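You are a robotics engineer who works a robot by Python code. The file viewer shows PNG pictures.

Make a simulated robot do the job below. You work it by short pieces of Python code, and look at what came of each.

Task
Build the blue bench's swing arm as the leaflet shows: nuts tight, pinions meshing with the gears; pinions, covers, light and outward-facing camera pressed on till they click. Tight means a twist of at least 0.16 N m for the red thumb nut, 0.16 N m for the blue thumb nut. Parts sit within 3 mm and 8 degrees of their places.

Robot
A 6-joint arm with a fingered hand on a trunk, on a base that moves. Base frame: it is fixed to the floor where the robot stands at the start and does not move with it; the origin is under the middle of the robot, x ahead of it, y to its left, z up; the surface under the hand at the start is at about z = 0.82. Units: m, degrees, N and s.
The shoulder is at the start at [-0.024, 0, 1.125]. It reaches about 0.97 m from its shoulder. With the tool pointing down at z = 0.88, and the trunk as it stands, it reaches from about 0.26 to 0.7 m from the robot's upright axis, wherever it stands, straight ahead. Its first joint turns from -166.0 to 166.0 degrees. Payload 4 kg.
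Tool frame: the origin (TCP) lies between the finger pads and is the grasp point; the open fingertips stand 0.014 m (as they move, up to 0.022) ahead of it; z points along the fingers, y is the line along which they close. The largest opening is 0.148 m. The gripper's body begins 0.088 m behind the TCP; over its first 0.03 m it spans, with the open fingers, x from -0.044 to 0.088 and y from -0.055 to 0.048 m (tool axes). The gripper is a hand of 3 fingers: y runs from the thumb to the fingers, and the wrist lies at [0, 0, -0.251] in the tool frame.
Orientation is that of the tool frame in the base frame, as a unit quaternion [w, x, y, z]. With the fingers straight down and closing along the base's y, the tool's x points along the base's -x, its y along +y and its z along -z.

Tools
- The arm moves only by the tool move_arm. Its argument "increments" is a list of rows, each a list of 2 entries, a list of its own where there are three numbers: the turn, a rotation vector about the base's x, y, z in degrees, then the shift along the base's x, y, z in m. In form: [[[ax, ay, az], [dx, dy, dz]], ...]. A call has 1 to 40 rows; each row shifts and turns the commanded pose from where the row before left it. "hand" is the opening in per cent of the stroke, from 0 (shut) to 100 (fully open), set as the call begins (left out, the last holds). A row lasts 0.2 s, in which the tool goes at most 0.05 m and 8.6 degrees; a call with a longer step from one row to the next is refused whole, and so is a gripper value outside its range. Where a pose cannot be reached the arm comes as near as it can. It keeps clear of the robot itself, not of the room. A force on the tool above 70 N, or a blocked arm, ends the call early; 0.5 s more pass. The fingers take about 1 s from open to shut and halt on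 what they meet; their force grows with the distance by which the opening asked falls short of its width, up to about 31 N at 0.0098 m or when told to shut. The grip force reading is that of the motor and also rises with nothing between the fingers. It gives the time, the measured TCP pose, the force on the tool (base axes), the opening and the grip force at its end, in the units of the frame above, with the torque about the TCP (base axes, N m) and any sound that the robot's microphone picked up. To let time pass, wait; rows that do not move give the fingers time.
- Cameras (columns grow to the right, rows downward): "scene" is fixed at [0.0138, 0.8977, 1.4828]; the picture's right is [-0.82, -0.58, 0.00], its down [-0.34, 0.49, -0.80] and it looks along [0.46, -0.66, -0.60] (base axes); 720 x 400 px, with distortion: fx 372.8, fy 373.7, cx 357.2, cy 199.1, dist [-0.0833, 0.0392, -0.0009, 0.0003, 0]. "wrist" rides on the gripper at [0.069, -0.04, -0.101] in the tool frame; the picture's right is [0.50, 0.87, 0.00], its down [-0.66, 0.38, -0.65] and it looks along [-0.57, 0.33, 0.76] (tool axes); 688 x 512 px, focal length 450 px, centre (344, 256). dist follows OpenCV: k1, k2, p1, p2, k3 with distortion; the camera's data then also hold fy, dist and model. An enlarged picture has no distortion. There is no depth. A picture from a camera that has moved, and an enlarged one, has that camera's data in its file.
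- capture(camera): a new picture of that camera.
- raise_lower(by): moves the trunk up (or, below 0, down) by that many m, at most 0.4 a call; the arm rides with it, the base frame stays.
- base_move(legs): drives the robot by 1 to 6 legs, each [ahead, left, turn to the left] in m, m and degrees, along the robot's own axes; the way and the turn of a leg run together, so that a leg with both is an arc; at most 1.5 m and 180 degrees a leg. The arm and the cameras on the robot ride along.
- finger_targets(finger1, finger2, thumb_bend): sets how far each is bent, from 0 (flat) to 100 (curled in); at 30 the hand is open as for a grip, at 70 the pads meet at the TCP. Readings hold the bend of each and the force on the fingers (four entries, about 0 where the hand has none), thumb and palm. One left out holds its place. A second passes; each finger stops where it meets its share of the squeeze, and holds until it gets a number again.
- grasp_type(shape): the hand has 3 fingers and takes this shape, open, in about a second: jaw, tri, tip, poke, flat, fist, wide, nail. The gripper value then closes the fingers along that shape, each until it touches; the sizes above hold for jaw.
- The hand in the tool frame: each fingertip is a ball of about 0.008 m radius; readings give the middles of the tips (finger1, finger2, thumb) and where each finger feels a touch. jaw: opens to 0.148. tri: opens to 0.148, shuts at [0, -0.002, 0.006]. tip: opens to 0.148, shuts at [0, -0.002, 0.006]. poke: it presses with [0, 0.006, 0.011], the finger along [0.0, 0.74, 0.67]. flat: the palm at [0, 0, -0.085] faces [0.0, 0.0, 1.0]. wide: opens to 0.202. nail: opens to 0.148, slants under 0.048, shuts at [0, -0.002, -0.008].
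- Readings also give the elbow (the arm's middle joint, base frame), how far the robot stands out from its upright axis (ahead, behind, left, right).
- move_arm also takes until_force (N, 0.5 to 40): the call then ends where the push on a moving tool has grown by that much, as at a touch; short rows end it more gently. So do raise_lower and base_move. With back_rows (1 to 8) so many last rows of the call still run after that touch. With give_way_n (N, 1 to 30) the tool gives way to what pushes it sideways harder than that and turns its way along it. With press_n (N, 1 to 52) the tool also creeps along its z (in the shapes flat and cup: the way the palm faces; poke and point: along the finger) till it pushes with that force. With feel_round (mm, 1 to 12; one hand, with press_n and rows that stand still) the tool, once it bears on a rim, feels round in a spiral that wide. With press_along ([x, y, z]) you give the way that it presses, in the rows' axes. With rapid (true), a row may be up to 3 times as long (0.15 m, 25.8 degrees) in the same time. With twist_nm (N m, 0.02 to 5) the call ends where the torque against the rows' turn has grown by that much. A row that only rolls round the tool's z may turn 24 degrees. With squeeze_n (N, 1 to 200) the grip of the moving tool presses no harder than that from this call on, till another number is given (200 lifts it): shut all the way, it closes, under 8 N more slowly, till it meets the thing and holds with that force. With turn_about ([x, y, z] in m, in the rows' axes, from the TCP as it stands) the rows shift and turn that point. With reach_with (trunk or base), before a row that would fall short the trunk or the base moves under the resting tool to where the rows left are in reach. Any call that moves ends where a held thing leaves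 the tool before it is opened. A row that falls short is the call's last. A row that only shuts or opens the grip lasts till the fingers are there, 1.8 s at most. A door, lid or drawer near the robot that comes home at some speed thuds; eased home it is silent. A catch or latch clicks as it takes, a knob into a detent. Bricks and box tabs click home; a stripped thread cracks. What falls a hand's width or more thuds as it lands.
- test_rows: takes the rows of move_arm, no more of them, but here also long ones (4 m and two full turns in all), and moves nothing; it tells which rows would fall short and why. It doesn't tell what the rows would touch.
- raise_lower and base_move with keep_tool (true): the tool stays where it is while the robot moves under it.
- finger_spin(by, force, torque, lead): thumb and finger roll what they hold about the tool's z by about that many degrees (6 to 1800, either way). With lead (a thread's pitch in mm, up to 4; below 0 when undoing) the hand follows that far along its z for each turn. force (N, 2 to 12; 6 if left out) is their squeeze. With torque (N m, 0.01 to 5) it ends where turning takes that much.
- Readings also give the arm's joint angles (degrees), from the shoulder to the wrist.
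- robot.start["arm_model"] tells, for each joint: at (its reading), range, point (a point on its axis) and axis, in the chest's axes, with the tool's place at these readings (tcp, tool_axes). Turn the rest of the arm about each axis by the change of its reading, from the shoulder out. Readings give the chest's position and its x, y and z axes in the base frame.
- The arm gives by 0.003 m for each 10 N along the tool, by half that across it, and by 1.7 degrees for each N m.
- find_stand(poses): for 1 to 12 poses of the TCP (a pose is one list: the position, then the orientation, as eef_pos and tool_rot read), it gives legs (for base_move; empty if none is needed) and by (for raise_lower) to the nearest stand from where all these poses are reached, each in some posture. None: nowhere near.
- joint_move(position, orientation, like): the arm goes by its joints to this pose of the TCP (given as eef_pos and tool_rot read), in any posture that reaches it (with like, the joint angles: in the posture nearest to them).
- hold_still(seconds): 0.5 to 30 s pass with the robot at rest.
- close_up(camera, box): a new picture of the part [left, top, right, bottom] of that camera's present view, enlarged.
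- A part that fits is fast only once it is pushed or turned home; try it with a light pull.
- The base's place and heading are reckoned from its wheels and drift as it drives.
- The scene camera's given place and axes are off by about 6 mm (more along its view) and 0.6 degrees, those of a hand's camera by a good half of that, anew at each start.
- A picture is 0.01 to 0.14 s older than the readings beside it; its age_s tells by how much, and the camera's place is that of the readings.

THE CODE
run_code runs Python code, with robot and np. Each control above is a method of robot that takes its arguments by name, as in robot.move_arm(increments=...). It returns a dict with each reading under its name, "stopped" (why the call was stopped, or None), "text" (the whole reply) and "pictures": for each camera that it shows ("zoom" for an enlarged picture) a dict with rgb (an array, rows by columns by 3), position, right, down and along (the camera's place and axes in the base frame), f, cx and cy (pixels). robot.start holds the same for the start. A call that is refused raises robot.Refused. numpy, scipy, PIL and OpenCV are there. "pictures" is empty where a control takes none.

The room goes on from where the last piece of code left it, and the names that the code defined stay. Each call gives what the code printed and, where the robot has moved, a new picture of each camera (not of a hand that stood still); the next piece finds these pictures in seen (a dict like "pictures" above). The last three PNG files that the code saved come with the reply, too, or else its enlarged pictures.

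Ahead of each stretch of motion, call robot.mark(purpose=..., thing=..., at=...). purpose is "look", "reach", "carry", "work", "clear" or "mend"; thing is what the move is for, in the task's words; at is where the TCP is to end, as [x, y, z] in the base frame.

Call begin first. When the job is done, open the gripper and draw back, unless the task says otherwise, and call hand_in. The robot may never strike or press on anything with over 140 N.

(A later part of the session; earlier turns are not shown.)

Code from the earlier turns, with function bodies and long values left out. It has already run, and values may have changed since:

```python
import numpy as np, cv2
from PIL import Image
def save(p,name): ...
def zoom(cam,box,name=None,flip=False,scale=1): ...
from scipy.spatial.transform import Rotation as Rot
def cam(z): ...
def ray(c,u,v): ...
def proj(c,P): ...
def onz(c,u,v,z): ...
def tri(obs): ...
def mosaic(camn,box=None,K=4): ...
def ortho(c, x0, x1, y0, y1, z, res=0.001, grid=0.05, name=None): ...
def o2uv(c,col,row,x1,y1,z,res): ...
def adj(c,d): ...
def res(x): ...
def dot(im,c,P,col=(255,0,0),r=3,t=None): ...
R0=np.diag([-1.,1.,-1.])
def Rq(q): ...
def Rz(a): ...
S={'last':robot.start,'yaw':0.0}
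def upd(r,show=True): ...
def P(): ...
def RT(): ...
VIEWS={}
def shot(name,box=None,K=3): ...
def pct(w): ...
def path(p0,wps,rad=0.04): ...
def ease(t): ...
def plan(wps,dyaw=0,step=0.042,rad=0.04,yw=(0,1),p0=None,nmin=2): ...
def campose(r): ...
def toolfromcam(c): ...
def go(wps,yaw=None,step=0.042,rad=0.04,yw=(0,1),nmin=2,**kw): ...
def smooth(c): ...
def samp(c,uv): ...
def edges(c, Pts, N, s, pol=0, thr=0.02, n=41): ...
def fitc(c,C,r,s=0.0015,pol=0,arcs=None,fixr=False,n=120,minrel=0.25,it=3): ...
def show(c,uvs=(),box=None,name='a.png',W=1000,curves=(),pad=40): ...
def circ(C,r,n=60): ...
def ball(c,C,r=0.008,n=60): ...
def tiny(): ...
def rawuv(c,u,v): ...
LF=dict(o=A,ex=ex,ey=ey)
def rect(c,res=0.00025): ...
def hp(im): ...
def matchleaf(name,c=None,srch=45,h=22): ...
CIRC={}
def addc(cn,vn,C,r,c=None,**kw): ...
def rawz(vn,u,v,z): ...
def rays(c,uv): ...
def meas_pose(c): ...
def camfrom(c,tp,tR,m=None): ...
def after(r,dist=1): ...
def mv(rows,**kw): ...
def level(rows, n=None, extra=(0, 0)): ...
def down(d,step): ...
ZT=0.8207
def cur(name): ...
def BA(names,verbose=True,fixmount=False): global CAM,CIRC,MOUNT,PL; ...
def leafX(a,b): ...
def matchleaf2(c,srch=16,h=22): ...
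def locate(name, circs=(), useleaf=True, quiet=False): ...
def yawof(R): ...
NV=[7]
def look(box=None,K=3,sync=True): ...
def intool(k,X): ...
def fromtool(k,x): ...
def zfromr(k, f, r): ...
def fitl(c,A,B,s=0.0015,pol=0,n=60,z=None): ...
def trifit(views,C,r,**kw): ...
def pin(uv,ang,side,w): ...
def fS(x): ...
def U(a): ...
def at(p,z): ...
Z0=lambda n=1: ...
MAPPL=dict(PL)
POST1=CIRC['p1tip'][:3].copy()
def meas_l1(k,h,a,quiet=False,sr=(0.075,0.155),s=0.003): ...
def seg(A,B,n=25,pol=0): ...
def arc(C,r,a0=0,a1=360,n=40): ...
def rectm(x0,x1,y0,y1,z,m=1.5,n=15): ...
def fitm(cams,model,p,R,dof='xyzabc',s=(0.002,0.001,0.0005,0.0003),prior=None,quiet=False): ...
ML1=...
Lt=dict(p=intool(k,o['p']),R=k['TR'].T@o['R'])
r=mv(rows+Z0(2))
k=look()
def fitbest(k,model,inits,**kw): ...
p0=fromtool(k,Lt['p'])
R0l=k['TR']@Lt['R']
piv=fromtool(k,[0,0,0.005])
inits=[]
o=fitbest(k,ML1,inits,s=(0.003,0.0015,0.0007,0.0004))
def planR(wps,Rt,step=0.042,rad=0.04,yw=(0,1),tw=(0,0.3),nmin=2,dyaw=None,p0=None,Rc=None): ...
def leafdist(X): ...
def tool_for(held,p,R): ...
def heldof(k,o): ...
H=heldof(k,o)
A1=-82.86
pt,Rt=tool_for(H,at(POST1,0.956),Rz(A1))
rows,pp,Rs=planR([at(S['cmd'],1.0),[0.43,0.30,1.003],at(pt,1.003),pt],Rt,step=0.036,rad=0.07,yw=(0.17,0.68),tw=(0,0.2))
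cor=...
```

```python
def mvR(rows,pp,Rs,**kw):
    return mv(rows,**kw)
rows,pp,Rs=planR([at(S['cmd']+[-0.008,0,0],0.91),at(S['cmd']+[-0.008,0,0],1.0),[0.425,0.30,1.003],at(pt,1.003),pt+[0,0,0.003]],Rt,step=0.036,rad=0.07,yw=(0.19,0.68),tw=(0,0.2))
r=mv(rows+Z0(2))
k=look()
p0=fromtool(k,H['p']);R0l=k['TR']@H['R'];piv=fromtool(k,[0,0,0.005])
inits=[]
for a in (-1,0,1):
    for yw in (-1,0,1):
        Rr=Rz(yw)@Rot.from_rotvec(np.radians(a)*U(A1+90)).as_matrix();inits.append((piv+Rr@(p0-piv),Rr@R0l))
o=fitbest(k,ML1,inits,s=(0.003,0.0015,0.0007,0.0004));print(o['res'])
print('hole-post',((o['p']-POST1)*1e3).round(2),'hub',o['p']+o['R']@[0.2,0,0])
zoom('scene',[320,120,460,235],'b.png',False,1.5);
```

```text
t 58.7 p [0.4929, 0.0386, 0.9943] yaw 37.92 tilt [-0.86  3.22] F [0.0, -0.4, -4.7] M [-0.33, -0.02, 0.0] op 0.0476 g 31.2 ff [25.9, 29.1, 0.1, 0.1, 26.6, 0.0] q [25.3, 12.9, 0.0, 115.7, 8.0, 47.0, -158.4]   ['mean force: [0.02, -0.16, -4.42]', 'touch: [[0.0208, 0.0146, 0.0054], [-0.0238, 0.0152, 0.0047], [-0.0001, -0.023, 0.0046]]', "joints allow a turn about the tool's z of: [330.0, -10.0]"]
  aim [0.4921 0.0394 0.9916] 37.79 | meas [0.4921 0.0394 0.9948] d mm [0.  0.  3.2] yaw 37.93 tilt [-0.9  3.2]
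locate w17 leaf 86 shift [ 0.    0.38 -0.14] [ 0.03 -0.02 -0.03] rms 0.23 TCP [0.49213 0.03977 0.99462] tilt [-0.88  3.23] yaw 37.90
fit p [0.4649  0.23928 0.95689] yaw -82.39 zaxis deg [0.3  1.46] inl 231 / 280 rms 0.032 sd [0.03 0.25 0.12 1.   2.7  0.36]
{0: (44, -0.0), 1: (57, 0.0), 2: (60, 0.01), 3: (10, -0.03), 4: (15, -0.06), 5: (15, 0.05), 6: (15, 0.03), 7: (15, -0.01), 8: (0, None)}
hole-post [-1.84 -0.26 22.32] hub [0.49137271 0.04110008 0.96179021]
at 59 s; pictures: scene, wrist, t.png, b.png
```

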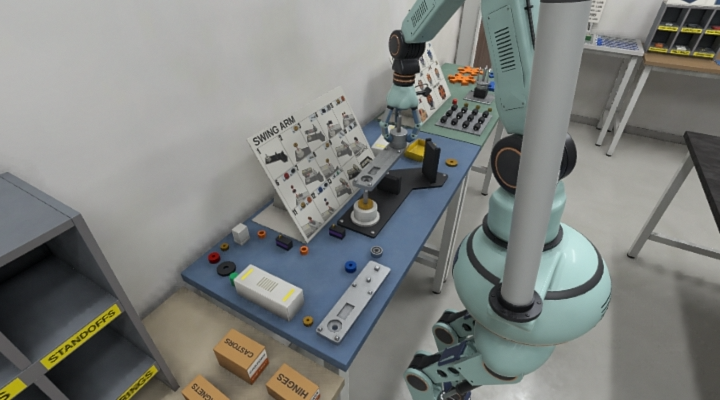

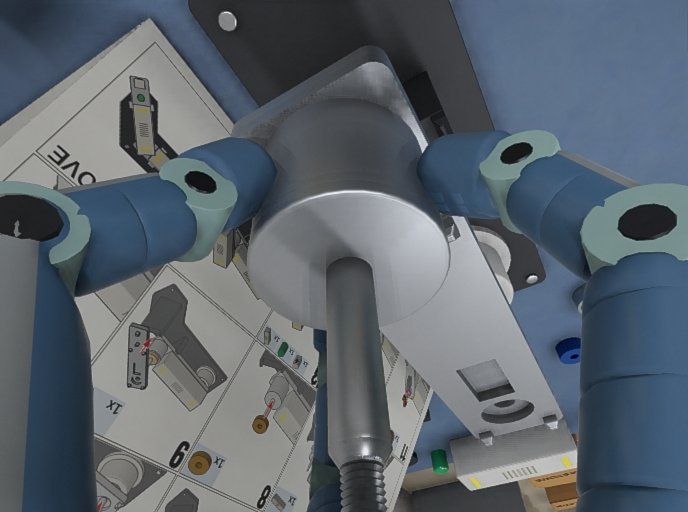

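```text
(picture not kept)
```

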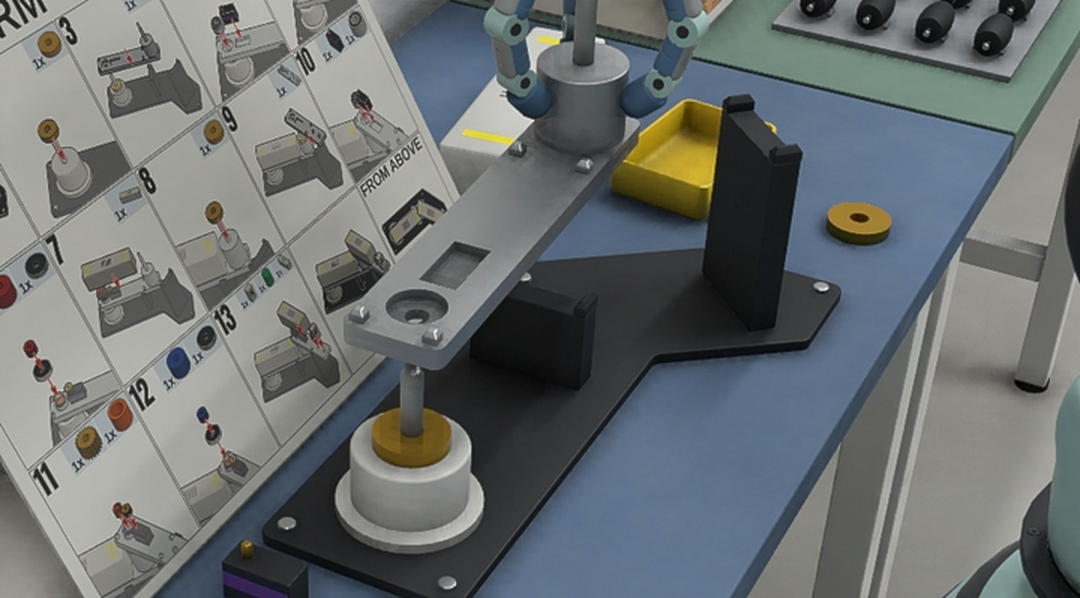

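```python
def refit(k,model,H,yws=(-0.7,0,0.7),**kw):
    p0=fromtool(k,H['p']);R0l=k['TR']@H['R'];piv=fromtool(k,[0,0,0.005]);inits=[]
    for yw in yws:
        Rr=Rz(yw);inits.append((piv+Rr@(p0-piv),Rr@R0l))
    return fitbest(k,model,inits,s=(0.003,0.0015,0.0007,0.0004),**kw)
H=heldof(k,o)
pt,Rt=tool_for(H,at(POST1,0.936),Rz(A1))
rows,pp,Rs=planR([pt+[0,0,0.012],pt],Rt,step=0.003,rad=0.004,yw=(0,0.4),tw=(0,0.4))
r=mv(rows+Z0(1),until_force=3)
k=look();o=refit(k,ML1,H)
print('hole-post',((o['p']-POST1)*1e3).round(2),'hub',o['p']+o['R']@[0.2,0,0])
zoom('scene',[340,160,400,220],'b.png',False,1.2);
```

```text
t 61.7 p [0.4921, 0.0377, 0.9682] yaw 37.39 tilt [-0.42  4.81] F [0.3, -0.1, -5.1] M [-0.29, 0.0, 0.01] op 0.0477 g 31.4 ff [26.3, 29.4, 0.1, 0.0, 26.2, 0.0] q [26.2, 16.1, 0.0, 116.6, 11.0, 43.5, -161.5]   ['touch: [[0.0223, 0.0135, 0.0048], [-0.0239, 0.0159, 0.0049], [0.0001, -0.0235, 0.0049]]', "joints allow a turn about the tool's z of: [330.0, -10.0]"]
  aim [0.4922 0.0389 0.9688] 37.44 | meas [0.4917 0.0381 0.9679] d mm [-0.5 -0.8 -0.9] yaw 37.41 tilt [-0.36  4.82]
locate w18 leaf 91 shift [ 0.74  0.67 -1.15] [0.06 0.09 0.01] rms 0.25 TCP [0.49241 0.0388  0.96672] tilt [-0.45  4.87] yaw 37.42
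fit p [0.46627 0.23919 0.93422] yaw -82.64 zaxis deg [-0.12 -0.08] inl 214 / 280 rms 0.032 sd [0.03 0.28 0.13 1.02 2.75 0.36]
hole-post [-0.46 -0.35 -0.35] hub [0.49189682 0.04083742 0.93398585]
at 62 s; pictures: scene, wrist, t.png, b.png
```

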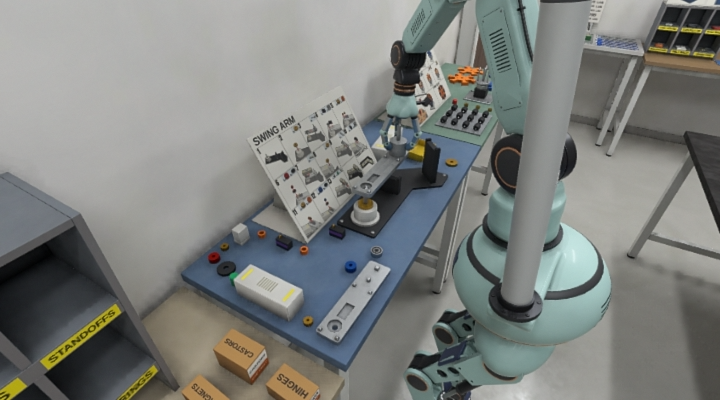

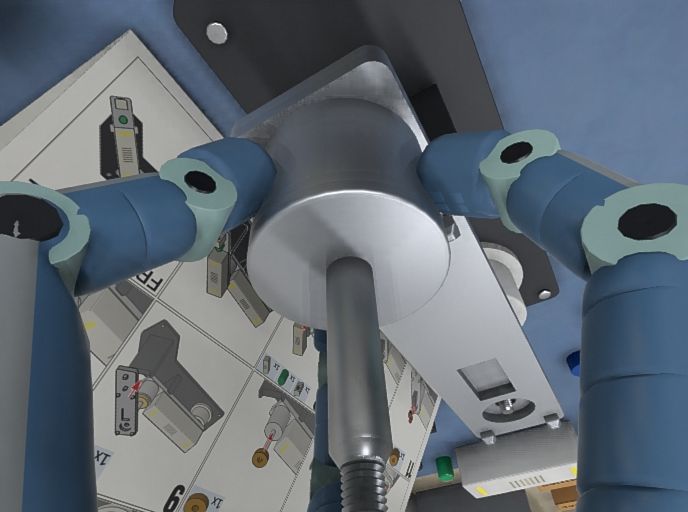

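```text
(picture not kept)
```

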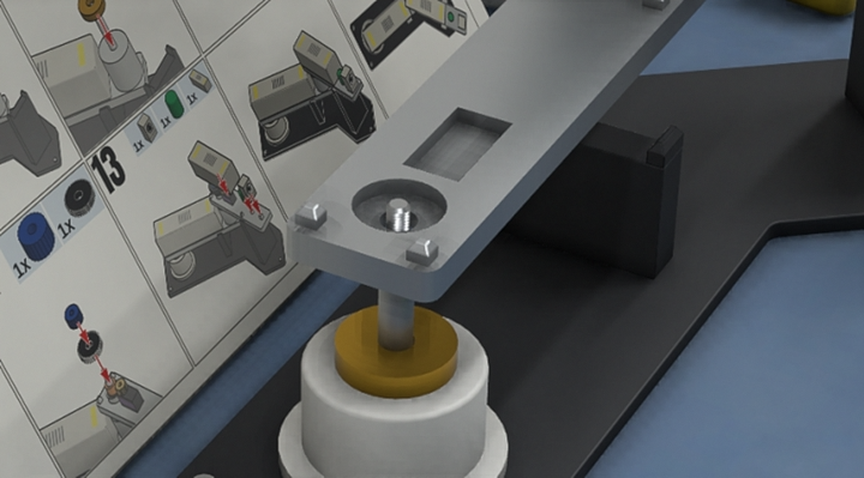

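```python
H=heldof(k,o);p=S['cmd']+[0.0002,0.0003,0]
rows,_,_=plan([p-[0,0,0.006],p-[0,0,0.028]],dyaw=-0.1,step=0.003,rad=0.003)
r=mv(rows+Z0(2),until_force=3)
k=look();o=refit(k,ML1,H)
print('hole-post',((o['p']-POST1)*1e3).round(2),'hub',o['p']+o['R']@[0.2,0,0])
```

```text
t 64.0 p [0.4925, 0.038, 0.9523] yaw 37.28 tilt [-0.35  4.96] F [0.1, -1.1, -4.0] M [-0.28, -0.05, -0.01] op 0.0475 g 31.1 ff [26.1, 30.8, 0.1, 0.1, 27.5, 0.1] q [26.1, 17.7, 0.0, 117.2, 11.6, 41.3, -162.0] STOP stopped in row 9: the force on the tool changed by as much as was asked; the commanded pose now lies on the row's line, as far along as the tool got ['touch: [[0.0224, 0.0138, 0.0051], [-0.0232, 0.0139, 0.0051], [-0.0002, -0.0248, 0.0046]]', "joints allow a turn about the tool's z of: [330.0, -10.0]", "stopped in row 9: the force on the tool changed by as much as was asked; the commanded pose now lies on the row's line, as far along as the tool got"]
  aim [0.4926 0.0391 0.9387] 37.32 | meas [0.4919 0.0384 0.952 ] d mm [-0.7 -0.7 13.3] yaw 37.31 tilt [-0.37  4.88]
locate w19 leaf 101 shift [ 0.75  0.61 -0.23] [0.04 0.05 0.03] rms 0.27 TCP [0.49265 0.03905 0.9518 ] tilt [-0.42  4.93] yaw 37.34
fit p [0.46836 0.22612 0.92386] yaw -82.63 zaxis deg [ 0.05 -1.5 ] inl 156 / 280 rms 0.048 sd [0.04 0.46 0.21 2.04 5.83 0.5 ]
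hole-post [  1.62 -13.42 -10.71] hub [0.49400441 0.02783914 0.91866528]
at 64 s; pictures: scene, wrist, t.png
```

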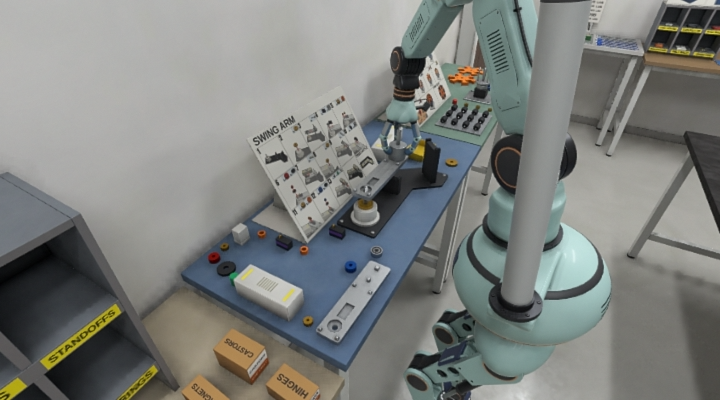

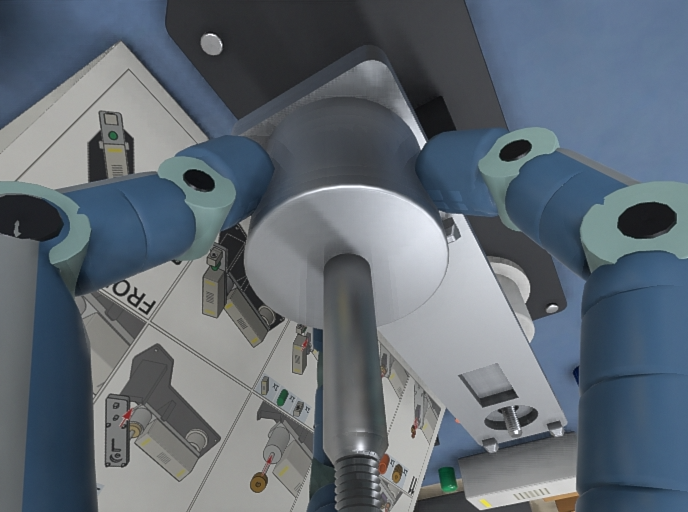

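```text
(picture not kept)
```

```python
def refit2(k,model,H,ax,pitches,yws=(0,),**kw):
    p0=fromtool(k,H['p']);R0l=k['TR']@H['R'];piv=fromtool(k,[0,0,0.005]);inits=[]
    for a in pitches:
      for yw in yws:
        Rr=Rz(yw)@Rot.from_rotvec(np.radians(a)*U(ax)).as_matrix();inits.append((piv+Rr@(p0-piv),Rr@R0l))
    return fitbest(k,model,inits,s=(0.002,0.001,0.0007,0.0004),**kw)
o=refit2(k,ML1,H,A1+90,(0,0.7,1.4,2.1,2.8,3.5),yws=(-0.3,0.3))
print('hole-post',((o['p']-POST1)*1e3).round(2),'hub',o['p']+o['R']@[0.2,0,0],o['res'])
zoom('scene',[345,172,389,212],'b.png',False,1.2);
show(k,[],curves=o['curves'][2:8],W=600,pad=80);
```

```text
fit p [0.46667 0.23941 0.92406] yaw -82.64 zaxis deg [-0.1  -1.47] inl 229 / 280 rms 0.034 sd [0.03 0.25 0.11 0.95 2.71 0.34]
hole-post [ -0.07  -0.14 -10.51] hub [0.49227476 0.04111911 0.91902601] {0: (46, -0.01), 1: (58, -0.0), 2: (55, 0.01), 3: (10, -0.0), 4: (15, -0.07), 5: (15, 0.03), 6: (15, 0.03), 7: (15, -0.02), 8: (0, None)}
at 64 s; pictures: b.png, a.png
```

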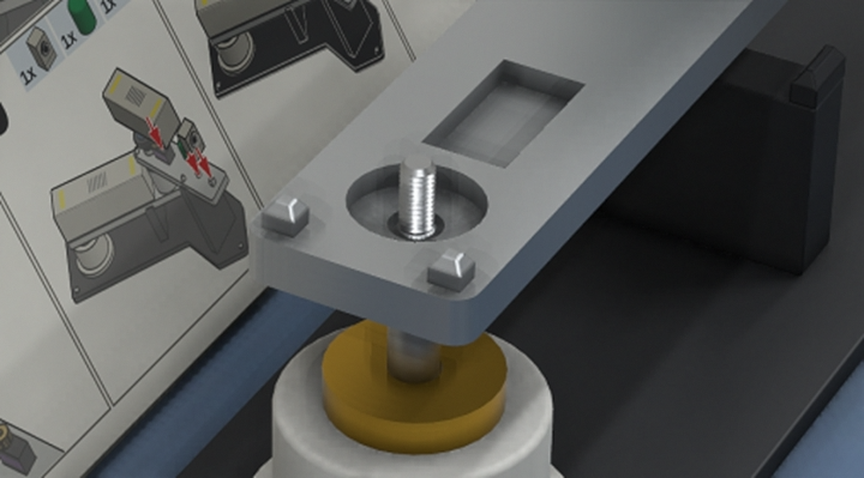

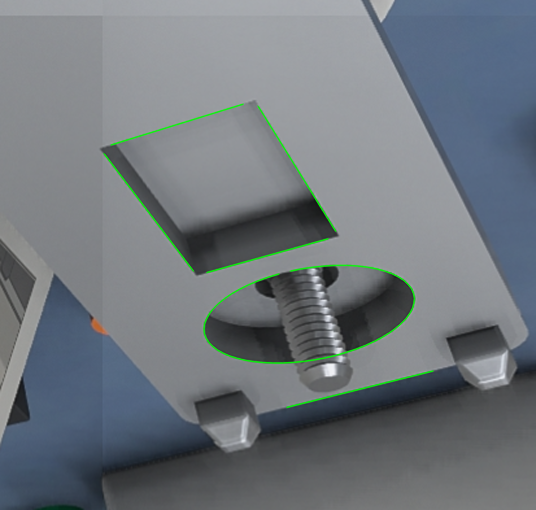

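```python
p=S['cmd']+[0.0,-0.0008,0]
rows,_,_=plan([p-[0,0,0.001],p-[0,0,0.016]],step=0.0025,rad=0.001)
r=mv(rows+Z0(2),until_force=4)
k=look();o=refit2(k,ML1,H,A1+90,(-0.7,0,0.7,1.4,2.1,2.8,3.5))
print('hole-post',((o['p']-POST1)*1e3).round(2),'hub',o['p']+o['R']@[0.2,0,0])
```

```text
t 66.3 p [0.4924, 0.0373, 0.9363] yaw 37.39 tilt [-0.42  4.81] F [0.4, -0.4, -4.5] M [-0.3, -0.04, 0.0] op 0.0475 g 31.3 ff [26.5, 31.8, 0.0, 0.0, 25.8, 0.1] q [25.9, 19.6, 0.0, 117.6, 12.0, 39.1, -162.6]   ['mean force: [-0.24, -0.23, -4.38]', 'touch: [[0.0227, 0.0143, 0.0055], [-0.0227, 0.0136, 0.0057], [0.0002, -0.0241, 0.0046]]', "joints allow a turn about the tool's z of: [330.0, -10.0]"]
  aim [0.4926 0.0383 0.9358] 37.34 | meas [0.4918 0.0378 0.9356] d mm [-0.9 -0.5 -0.2] yaw 37.38 tilt [-0.4   4.79]
locate w20 leaf 97 shift [1.15 0.94 0.52] [0.08 0.05 0.05] rms 0.25 TCP [0.49294 0.03872 0.93614] tilt [-0.46  4.88] yaw 37.43
fit p [0.46715 0.23904 0.90685] yaw -82.72 zaxis deg [-0.1  -1.02] inl 231 / 280 rms 0.036 sd [0.03 0.24 0.11 1.01 2.78 0.35]
hole-post [  0.42  -0.51 -27.72] hub [0.49248517 0.04067796 0.9033555 ]
at 66 s; pictures: scene, wrist, t.png
```

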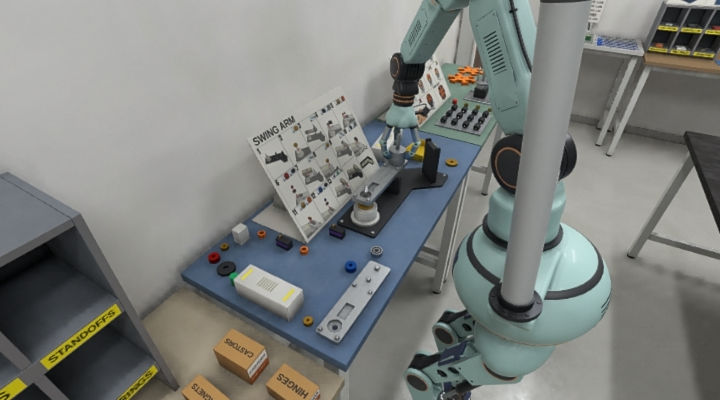

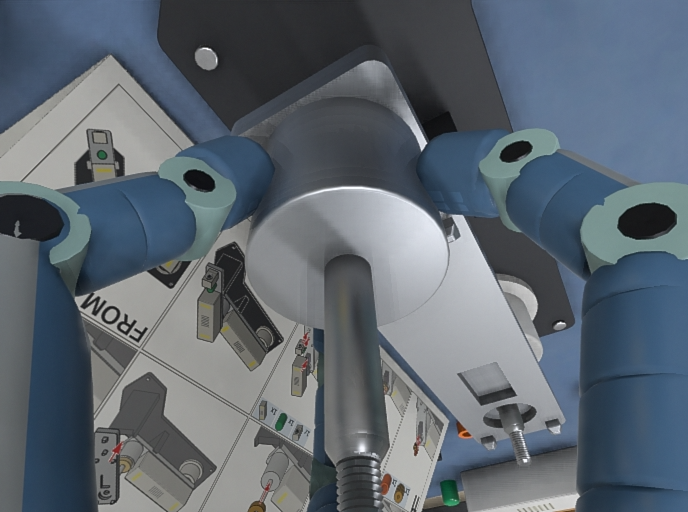

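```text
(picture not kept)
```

```python
p=S['cmd'].copy();Rr=Rot.from_rotvec(np.radians(-1.8)*U(A1+90)).as_matrix();piv=fromtool(k,[0,0,0.03])
pe=piv+Rr@(p-piv)+[-0.0005,0,-0.011]
rows,pp,Rs=planR([pe],Rr@S['Rm'],step=0.002,tw=(0,1))
r=mv(rows+down(0.006,0.001),until_force=3.5)
k=look();o=refit2(k,ML1,H,A1+90,(-0.7,0,0.7,1.4,2.1,2.8,3.5))
print('hole-post',((o['p']-POST1)*1e3).round(2),o['p'],'hub',o['p']+o['R']@[0.2,0,0])
zoom('scene',[335,150,445,235],'b.png',False,1.5);
```

```text
t 69.4 p [0.4915, 0.0397, 0.9248] yaw 37.41 tilt [-0.23  3.19] F [-0.5, -0.7, -4.3] M [-0.15, 0.0, 0.01] op 0.0475 g 31.3 ff [26.7, 31.7, 0.0, 0.0, 25.5, 0.1] q [24.8, 20.4, 0.0, 118.8, 10.1, 35.8, -160.2] STOP stopped in row 13: the force on the tool changed by as much as was asked; the commanded pose now lies on the row's line, as far along as the tool got ['touch: [[0.0222, 0.0137, 0.005], [-0.0229, 0.0138, 0.005], [0.0006, -0.0238, 0.0044]]', "joints allow a turn about the tool's z of: [330.0, -10.0]", "stopped in row 13: the force on the tool changed by as much as was asked; the commanded pose now lies on the row's line, as far along as the tool got"]
  aim [0.4923 0.0396 0.9192] 37.43 | meas [0.4905 0.0399 0.9243] d mm [-1.8  0.2  5.1] yaw 37.45 tilt [-0.23  3.1 ]
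locate w21 leaf 83 shift [ 1.75  0.1  -0.43] [-0.    0.07  0.08] rms 0.27 TCP [0.49227 0.03998 0.92388] tilt [-0.3  3.1] yaw 37.52
fit p [0.46669 0.23966 0.89065] yaw -82.78 zaxis deg [-0.06  0.11] inl 223 / 280 rms 0.032 sd [0.03 0.25 0.12 1.08 2.84 0.36]
hole-post [ -0.05   0.11 -43.92] [0.46668787 0.23965642 0.89065126] hub [0.49181673 0.04124178 0.8910639 ]
at 69 s; pictures: scene, wrist, t.png, b.png
```

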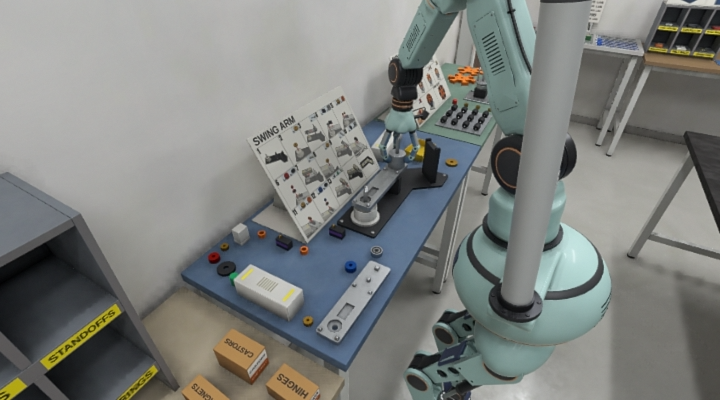

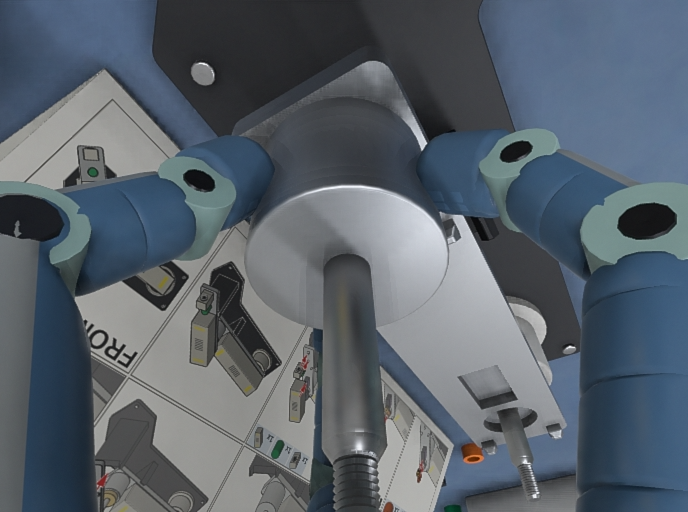

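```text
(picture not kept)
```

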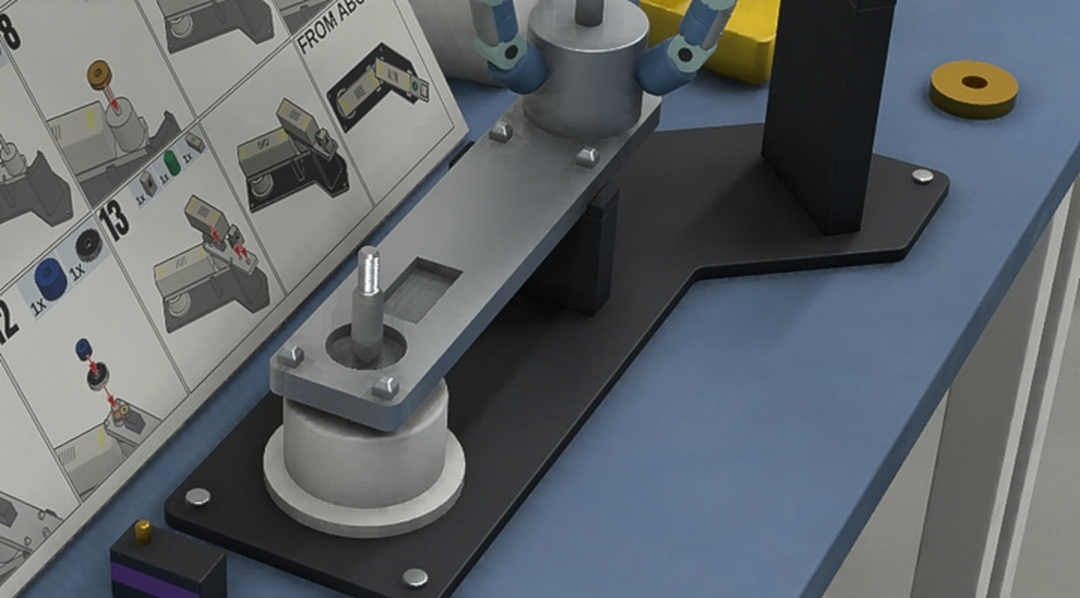

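```python
def RD(yaw): return Rz(yaw)@R0
S['tc']=S['cmd'].copy();S['tR']=S['Rm'].copy()
def orth(M): 
    u,_,v=np.linalg.svd(M);return u@v
def mv(rows,**kw):
    r=robot.move_arm(increments=rows,**kw)
    d=np.sum([x[1] for x in rows],0);D=np.eye(3)
    for x in rows: D=Rot.from_rotvec(np.radians(x[0])).as_matrix()@D
    dy=sum(x[0][2] for x in rows)
    S['cmd']=S['cmd']+d;S['cyaw']+=dy;S['yaw']=S['cyaw'];S['tc']=S['tc']+d;S['tR']=D@S['tR']
    free=any(x in kw for x in('press_n','give_way_n')) or r['stopped']
    big=np.abs(np.array([x[1] for x in rows])).sum()+abs(dy)*0.002+(1 if free else 0)
    after(r,big)
    if free: S['tc']=S['cmd'].copy();S['tR']=S['Rm'].copy()
    return r
def upd(r,show=True):
    S['last']=r
    if show:
        skip=('t','eef_pos','tool_rot','wrist_force','moment','opening','gripper_force','shape','bend','finger forces','fingertips','joint angles','elbow','trunk travel left (down, up)','robot x, y, heading','stands out','chest position','chest axes',"joints allow a turn about the tool's z of",'touch')
        ex=[l for l in r['text'].split('\n') if l.split(':')[0] not in skip]
        print('t',r['t'],'F',r['wrist_force'],'M',r['moment'],'op',r['opening'],'g',r['gripper_force'],'ff',[r['finger forces'][i] for i in (0,1,4,5)],'q',[round(r['joint angles'][i]) for i in (0,1,3,4,5,6)],ex)
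    return r
def look(box=None,K=3,sync=True,circs=()):
    NV[0]+=1;n='w%d'%NV[0];shot(n,box,K);k=locate(n,circs);k['name']=n
    if sync:
        S['cmd']=k['Tp'].copy();S['Rm']=k['TR'];S['cyaw']=yawof(k['TR'])
        print('  actual-command mm',((k['Tp']-S['tc'])*1e3).round(1))
        S['tc']=0.7*S['tc']+0.3*k['Tp'];S['tR']=orth(0.7*S['tR']+0.3*k['TR'])
    for old in ['w%d'%(NV[0]-12)]:
        for D in (VIEWS,CAM):
            if old in D: D[old].pop('sm',None)
    tiny();return k
def far(wps,yaw,**kw):
    kk={x:kw.pop(x) for x in ('step','rad','yw','tw','nmin') if x in kw};pre=kw.pop('pre',0);post=kw.pop('post',[]);Rt=kw.pop('Rt',None)
    S['cmd']=S['tc'].copy()
    rows,pp,Rs=planR(wps,RD(yaw) if Rt is None else Rt,dyaw=yaw-S['cyaw'],Rc=S['tR'],**kk)
    if kw.pop('test',False): print(len(rows),robot.test_rows(increments=rows)['text']);return pp,Rs
    return mv(Z0(pre)+rows+post,**kw)
robot.mark(purpose='clear',thing='first link',at=[0.492,0.04,1.022])
r=far([at(S['tc'],1.022)],S['cyaw'],pre=2,hand=pct(0.066),step=0.035,tw=(0.2,1))
BA_=CIRC['bearAo'][:3]
robot.mark(purpose='reach',thing='bearing for the first link',at=list(at(BA_,0.838)))
far([[0.40,0.25,1.02],at(BA_,0.97),at(BA_,0.872)],0,rad=0.07,test=True);
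```

```text
t 71.7 F [-0.3, -0.5, -0.1] M [0.02, 0.01, 0.0] op 0.067 g 0.0 ff [0.0, 0.0, 0.1, 0.0] q [24, 9, 116, 4, 48, -153] []
  aim [0.4923 0.04   1.022 ] 37.49 | meas [0.4922 0.0399 1.0233] d mm [-0.1 -0.1  1.3] yaw 37.41 tilt [ 0.17 -0.31]
14 every row is in reach
fingertips at the last pose, as now bent (base frame): [[0.329, 0.354, 0.867], [0.399, 0.354, 0.867], [0.364, 0.292, 0.868]]
at 72 s; pictures: scene, wrist
```

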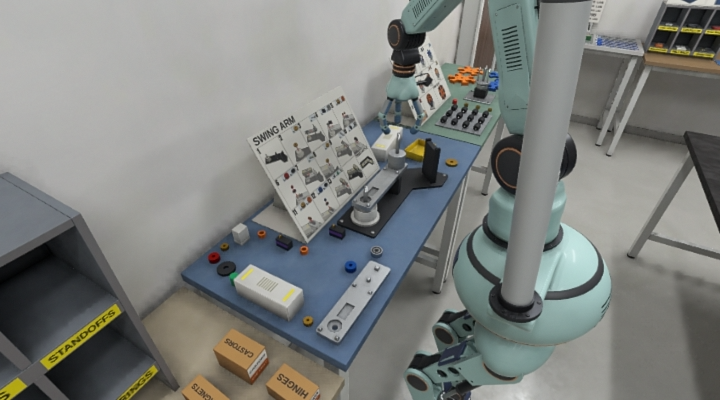

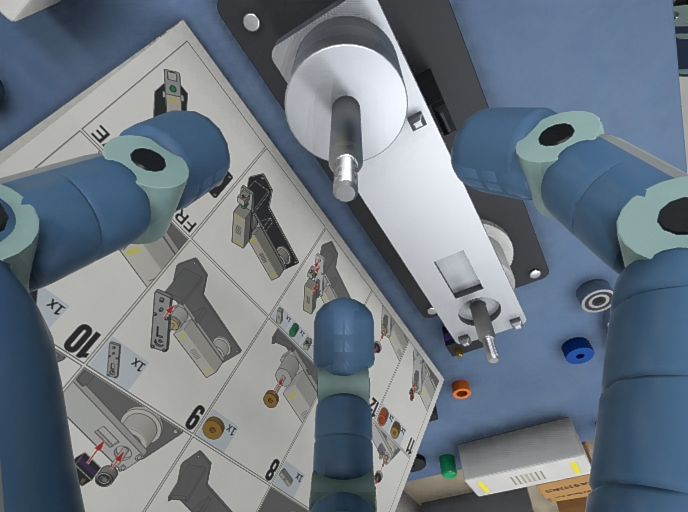

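```python
k=look();o=fitm(k,ML1,at(POST1,0.8897),Rz(-82.8),dof='xyzabc');L1F=o;print(((o['p']-POST1)*1e3).round(2),o['p']+o['R']@[0.2,0,0.1091])
r=far([[0.40,0.25,1.02],at(BA_,0.97),at(BA_,0.872)],0,rad=0.07,hand=pct(0.041))
k=look()
f=fitc(k,BA_,0.015,s=0.004);g=fitc(k,f['C'],0.0062,s=0.001);print(f['C'],f['r'],g['r'],intool(k,f['C']))
```

```text
locate w22 leaf 172 shift [ 0.24  0.43 -0.07] [0.12 0.04 0.01] rms 0.24 TCP [0.49242 0.04036 1.02325] tilt [ 0.14 -0.19] yaw 37.42
  actual-command mm [0.2 0.4 1.3]
fit p [0.46669 0.23935 0.89098] yaw -82.77 zaxis deg [-0.03  0.1 ] inl 255 / 280 rms 0.041 sd [0.03 0.14 0.12 0.41 0.73 0.31]
[ -0.05  -0.19 -43.59] [0.49180597 0.04112421 1.00042592]
t 74.8 F [1.3, 0.8, -0.2] M [0.0, -0.02, 0.01] op 0.0406 g 0.2 ff [0.0, 0.0, 0.0, 0.0] q [-27, 17, 144, -16, 13, -48] []
  aim [0.3649 0.3341 0.872 ] -0.07 | meas [0.3638 0.3336 0.8713] d mm [-1.1 -0.5 -0.7] yaw -0.25 tilt [-0.02 -0.15]
locate w23 leaf 12 shift [ 0.5  -0.21  0.42] [ 0.01 -0.02 -0.02] rms 0.31 TCP [0.36425 0.33337 0.87168] tilt [-0.01 -0.14] yaw -0.26
  actual-command mm [-0.6 -0.7 -0.3]
[0.36483117 0.33399634 0.83326079] 0.012392891041949511 0.0062266646495132685 [-0.00058203  0.00072355  0.03841449]
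at 75 s; pictures: scene, wrist, t.png
```

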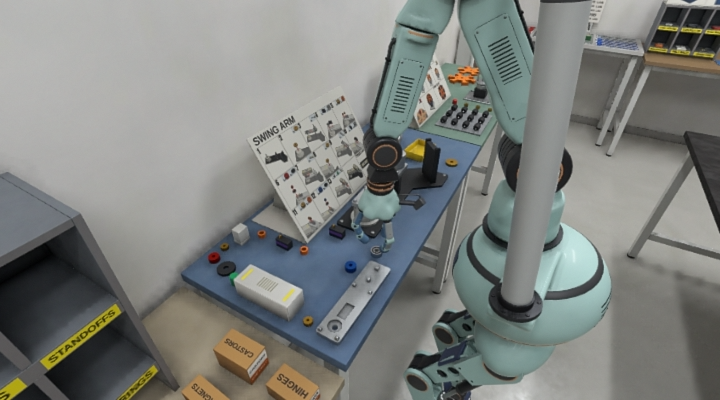

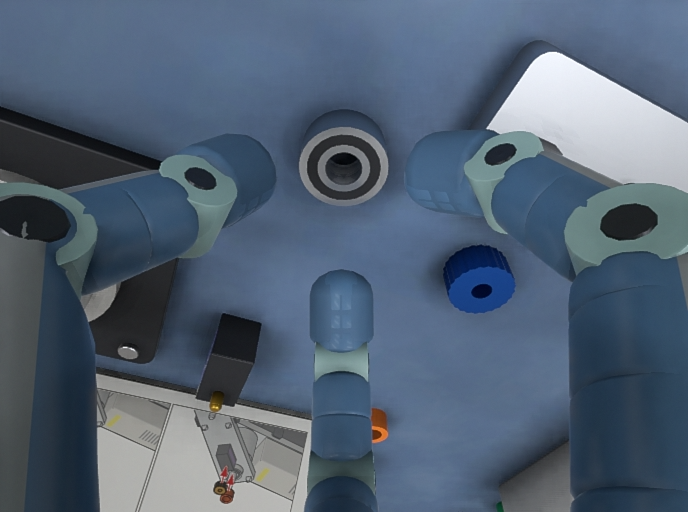

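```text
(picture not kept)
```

```python
def near(wps,yaw=None,frac=1.0,**kw):
    kk={x:kw.pop(x) for x in ('step','rad','yw','tw','nmin') if x in kw};pre=kw.pop('pre',0);post=kw.pop('post',[]);Rt=kw.pop('Rt',None)
    if Rt is None: Rt=S['Rm'] if yaw is None else RD(yaw)
    rows,pp,Rs=planR(wps,Rt,**kk)
    return mv(Z0(pre)+rows+post,**kw)
def grip(n,rows=6,shift=(0,0,0)):
    r=mv([[[0,0,0],[float(x) for x in shift]]]+Z0(rows-1),hand=0,squeeze_n=n);print('  tips',r['fingertips'],r.get('touch'));return r
rows,_,_=planR([at(BA_,0.860),at(BA_,0.838)],S['Rm'],step=0.012,rad=0.005)
t=robot.test_rows(increments=rows)['text'];print(t)
if 'every row' in t:
    r=mv(rows)
    k=look(K=3,box=[115,85,573,426])
    f=fitc(k,BA_,0.015,s=0.002);e=intool(k,f['C']);print(f['C'],f['r'],e)
    if np.hypot(*e[:2])<0.0025 and abs(e[2]-0.0047)<0.002: r=grip(12,4)
```

```text
every row is in reach
fingertips at the last pose, as now bent (base frame): [[0.341, 0.347, 0.833], [0.39, 0.347, 0.833], [0.365, 0.305, 0.833]]
t 76.1 F [0.2, -0.2, 0.5] M [-0.01, -0.02, 0.01] op 0.0406 g 0.1 ff [0.0, 0.0, 0.1, 0.0] q [-26, 24, 143, -28, 7, -35] []
  aim [0.3649 0.3341 0.838 ] -0.26 | meas [0.3651 0.3341 0.8387] d mm [0.3 0.  0.7] yaw -0.21 tilt [-0.06 -0.16]
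locate w24 leaf 0 shift [0. 0. 0.] [0. 0. 0.] rms 0.00 TCP [0.36512 0.3341  0.83866] tilt [-0.06 -0.16] yaw -0.21
  actual-command mm [-0.2 -0.4  0.4]
[0.3644895  0.33352362 0.83326079] 0.015005539324656708 [ 0.00062337 -0.00056252  0.00539927]
t 77.4 F [-1.0, -0.4, 0.1] M [-0.03, -0.03, 0.01] op 0.0253 g 12.0 ff [10.7, 9.6, 9.4, 0.1] q [-26, 24, 143, -28, 7, -35] ['mean force: [0.12, -0.01, 0.34]']
  aim [0.3651 0.3341 0.8387] -0.21 | meas [0.3652 0.3341 0.8388] d mm [ 0.1 -0.   0.1] yaw -0.21 tilt [-0.05 -0.16]
  tips [[0.0167, 0.0103, 0.0063], [-0.0171, 0.0088, 0.0058], [-0.0002, -0.0203, 0.0047]] [[0.0121, 0.0076, 0.006], [-0.0107, 0.0085, 0.0061], [0.002, -0.0139, 0.0042]]
at 77 s; pictures: scene, wrist, t.png
```

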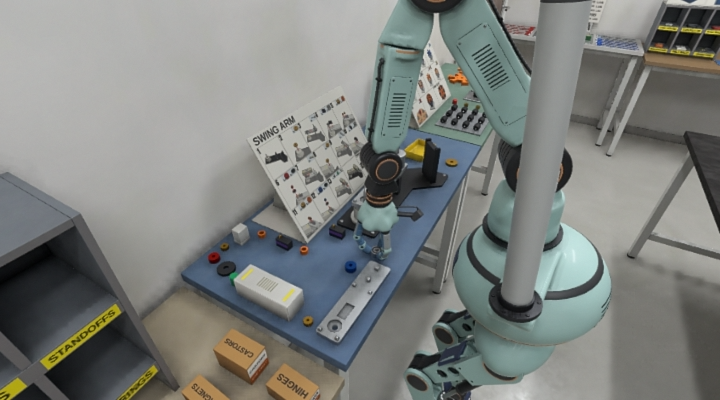

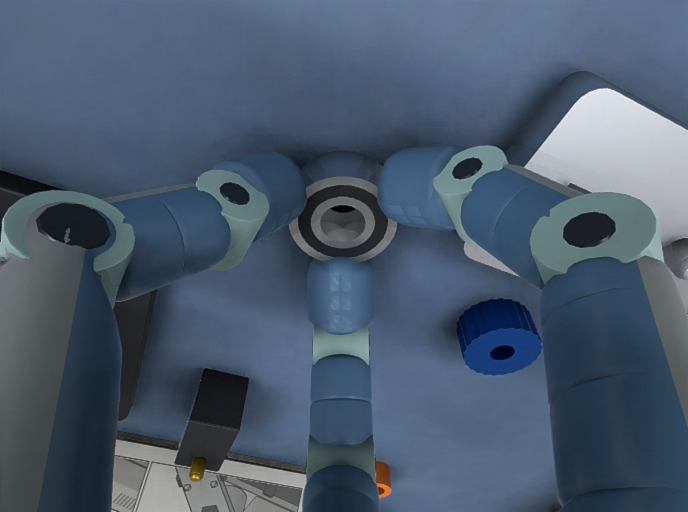

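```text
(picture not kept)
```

```python
k23=CAM['w23'];print([round(fitc(k23,BA_,r0,s=0.0007)['r']*1e3,2) for r0 in (0.015,0.0124,0.009,0.0062)])
robot.mark(purpose='carry',thing='bearing onto the base post, into the link',at=list(at(POST1,0.906)))
r=far([at(S['tc'],0.975),at(POST1,0.975),at(POST1,0.958)],-53,rad=0.05,step=0.033,yw=(0.2,0.95))
k=look()
rb=[fitc(k23,BA_,r0,s=0.0007)['r']*1e3 for r0 in (0.015,0.0124,0.009,0.0062)]
MBR=[arc([0,0,0],x,n=60) for x in rb]
o=fitm(k,MBR,fromtool(k,[0,0,0.0054]),np.eye(3),dof='xyzab',s=(0.001,0.0007,0.0004,0.0003));print(((o['p']-POST1)*1e3).round(2),intool(k,o['p']))
```

```text
[np.float64(14.97), np.float64(12.39), np.float64(8.8), np.float64(6.23)]
t 80.1 F [-0.4, 0.6, -0.9] M [0.0, 0.01, 0.02] op 0.025 g 12.4 ff [10.8, 9.6, 9.4, 0.1] q [-6, 9, 129, -1, 34, -29] []
  aim [0.4667 0.2395 0.958 ] -53.09 | meas [0.4669 0.2398 0.959 ] d mm [0.2 0.2 1. ] yaw -53.27 tilt [-0.2  -0.04]
locate w25 leaf 118 shift [-0.19  0.07  0.01] [0.09 0.01 0.02] rms 0.28 TCP [0.46671 0.23986 0.95896] tilt [-0.21  0.05] yaw -53.25
  actual-command mm [-0.   0.3  1. ]
fit p [0.46553 0.24066 0.95441] yaw 0.00 zaxis deg [ 0.23 -0.04] inl 206 / 240 rms 0.031 sd [0.18 0.08 0.27 5.35 6.01]
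[-1.2   1.11 19.83] [ 0.00132576 -0.00045248  0.00456392]
at 80 s; pictures: scene, wrist, t.png
```

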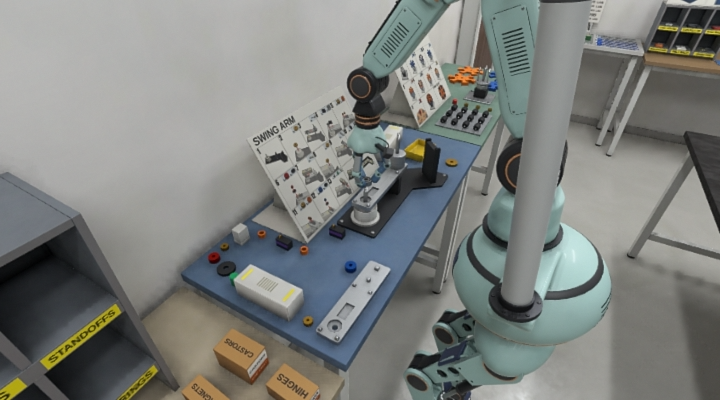

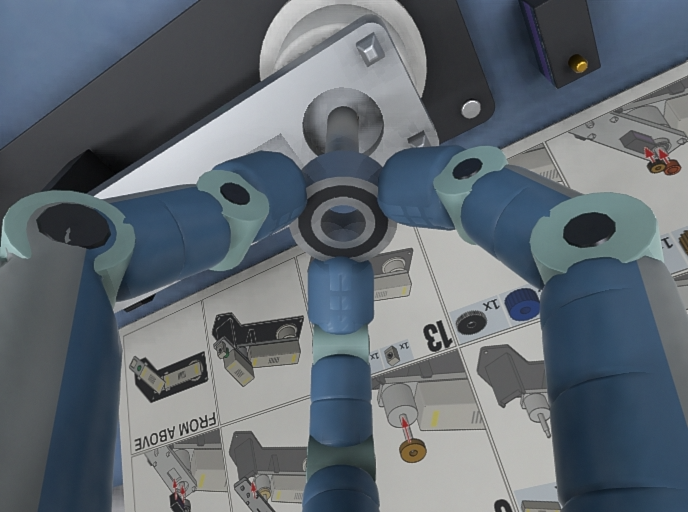

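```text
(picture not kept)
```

```python
p=S['cmd']+[0.0008,-0.0009,0]
r=near([at(p,0.950),at(p,0.910)],step=0.005,rad=0.003,post=down(0.006,0.001),until_force=4)
k=look()
o=fitm(k,MBR,fromtool(k,[0.0007,0,0.005]),np.eye(3),dof='xyzab',s=(0.001,0.0007,0.0004,0.0003));print(((o['p']-POST1)*1e3).round(2),intool(k,o['p']))
```

```text
t 84.7 F [0.9, 0.2, 0.5] M [0.01, -0.01, 0.01] op 0.0257 g 11.2 ff [12.1, 9.7, 8.9, 0.0] q [-6, 16, 131, -2, 25, -29] ["stopped in row 20: the force on the tool changed by as much as was asked; the commanded pose now lies on the row's line, as far along as the tool got"]
  aim [0.4675 0.239  0.904 ] -53.25 | meas [0.4679 0.2388 0.9049] d mm [ 0.4 -0.1  0.9] yaw -53.30 tilt [-0.07  0.01]
locate w26 leaf 57 shift [-0.29 -0.61  0.44] [-0.   -0.01  0.09] rms 0.29 TCP [0.46758 0.23824 0.90534] tilt [-0.06  0.01] yaw -53.21
  actual-command mm [-0.3 -0.6  0.4]
fit p [0.46646 0.23931 0.90092] yaw 0.00 zaxis deg [-0.62  0.15] inl 167 / 240 rms 0.042 sd [0.19 0.09 0.28 5.91 7.52]
[ -0.28  -0.24 -33.66] [ 0.0015303  -0.00025827  0.00442591]
at 85 s; pictures: scene, wrist, t.png
```

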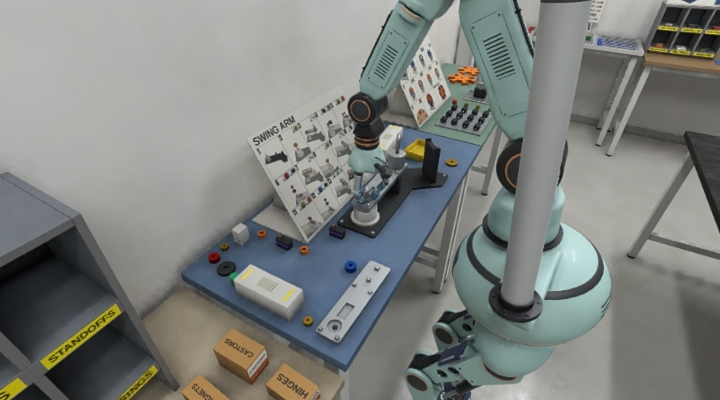

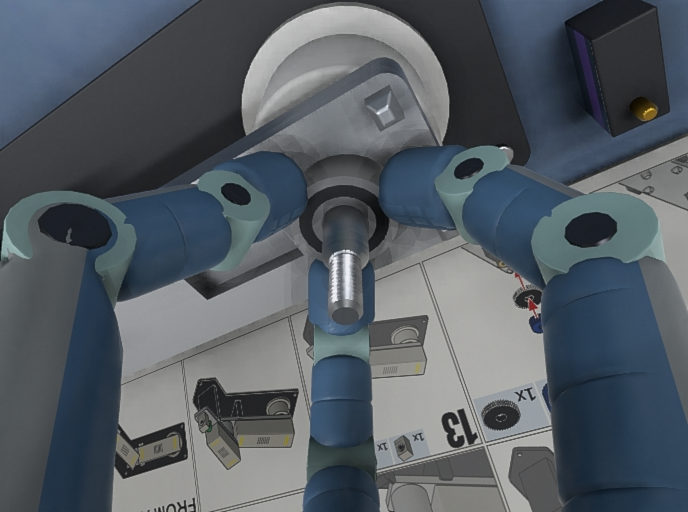

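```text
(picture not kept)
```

```python
robot.mark(purpose='clear',thing='bearing in the first link',at=list(at(POST1,0.957)))
r=near([at(S['cmd'],0.957)],pre=2,hand=pct(0.038),step=0.025)
k=look()
o=fitm(k,MBR,at(POST1,0.8974),np.eye(3),dof='xyzab',s=(0.002,0.001,0.0005,0.0003));print(((o['p']-POST1)*1e3).round(2))
zs=ZT+0.024
ims=[ortho(CAM[v],0.455,0.52,0.31,0.37,zs,0.0002,grid=0.01) for v in ['w2','w23','w25','w26']]
Image.fromarray(np.clip(np.hstack(ims)*1.6,0,255).astype(np.uint8)).save('a.png')
```

```text
t 86.8 F [-0.2, 0.5, 0.5] M [-0.02, 0.02, 0.02] op 0.0392 g 0.2 ff [0.0, 0.0, 0.0, 0.0] q [-6, 9, 129, -1, 34, -30] []
  aim [0.4676 0.2382 0.957 ] -53.21 | meas [0.4675 0.2368 0.9577] d mm [-0.1 -1.5  0.7] yaw -53.30 tilt [ 0.02 -0.01]
locate w27 leaf 122 shift [ 0.91 -0.15 -0.41] [0.01 0.   0.07] rms 0.28 TCP [0.46839 0.23661 0.95727] tilt [ 0.01 -0.01] yaw -53.23
  actual-command mm [ 0.6 -2.1  0.6]
fit p [0.46669 0.23929 0.89847] yaw 0.00 zaxis deg [0.12 0.01] inl 193 / 240 rms 0.045 sd [0.14 0.06 0.33 7.52 8.98]
[ -0.04  -0.25 -36.1 ]
at 87 s; pictures: scene, wrist, t.png, a.png
```

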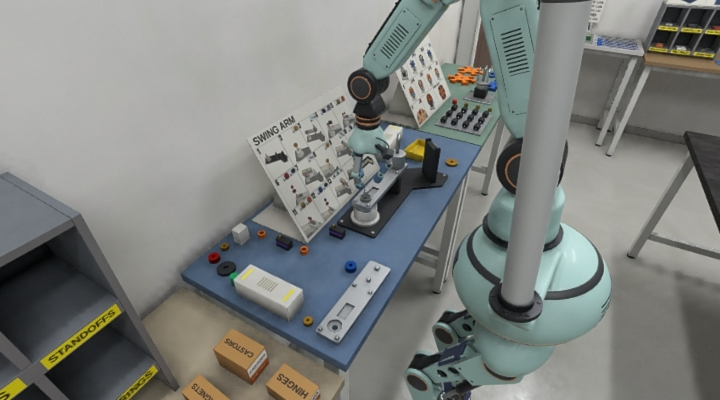

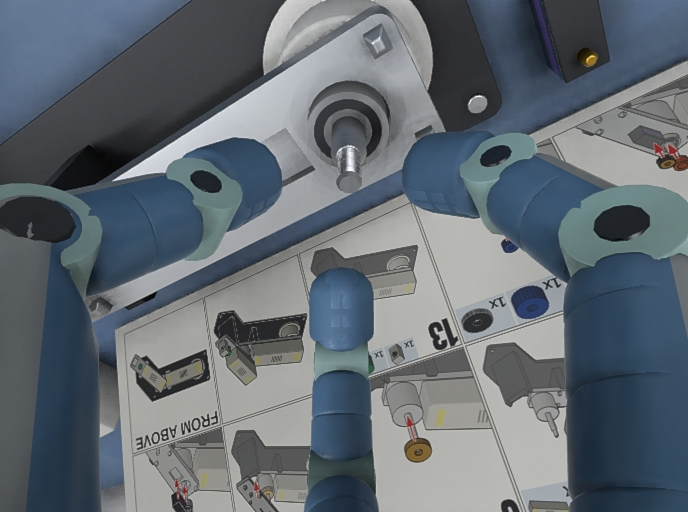

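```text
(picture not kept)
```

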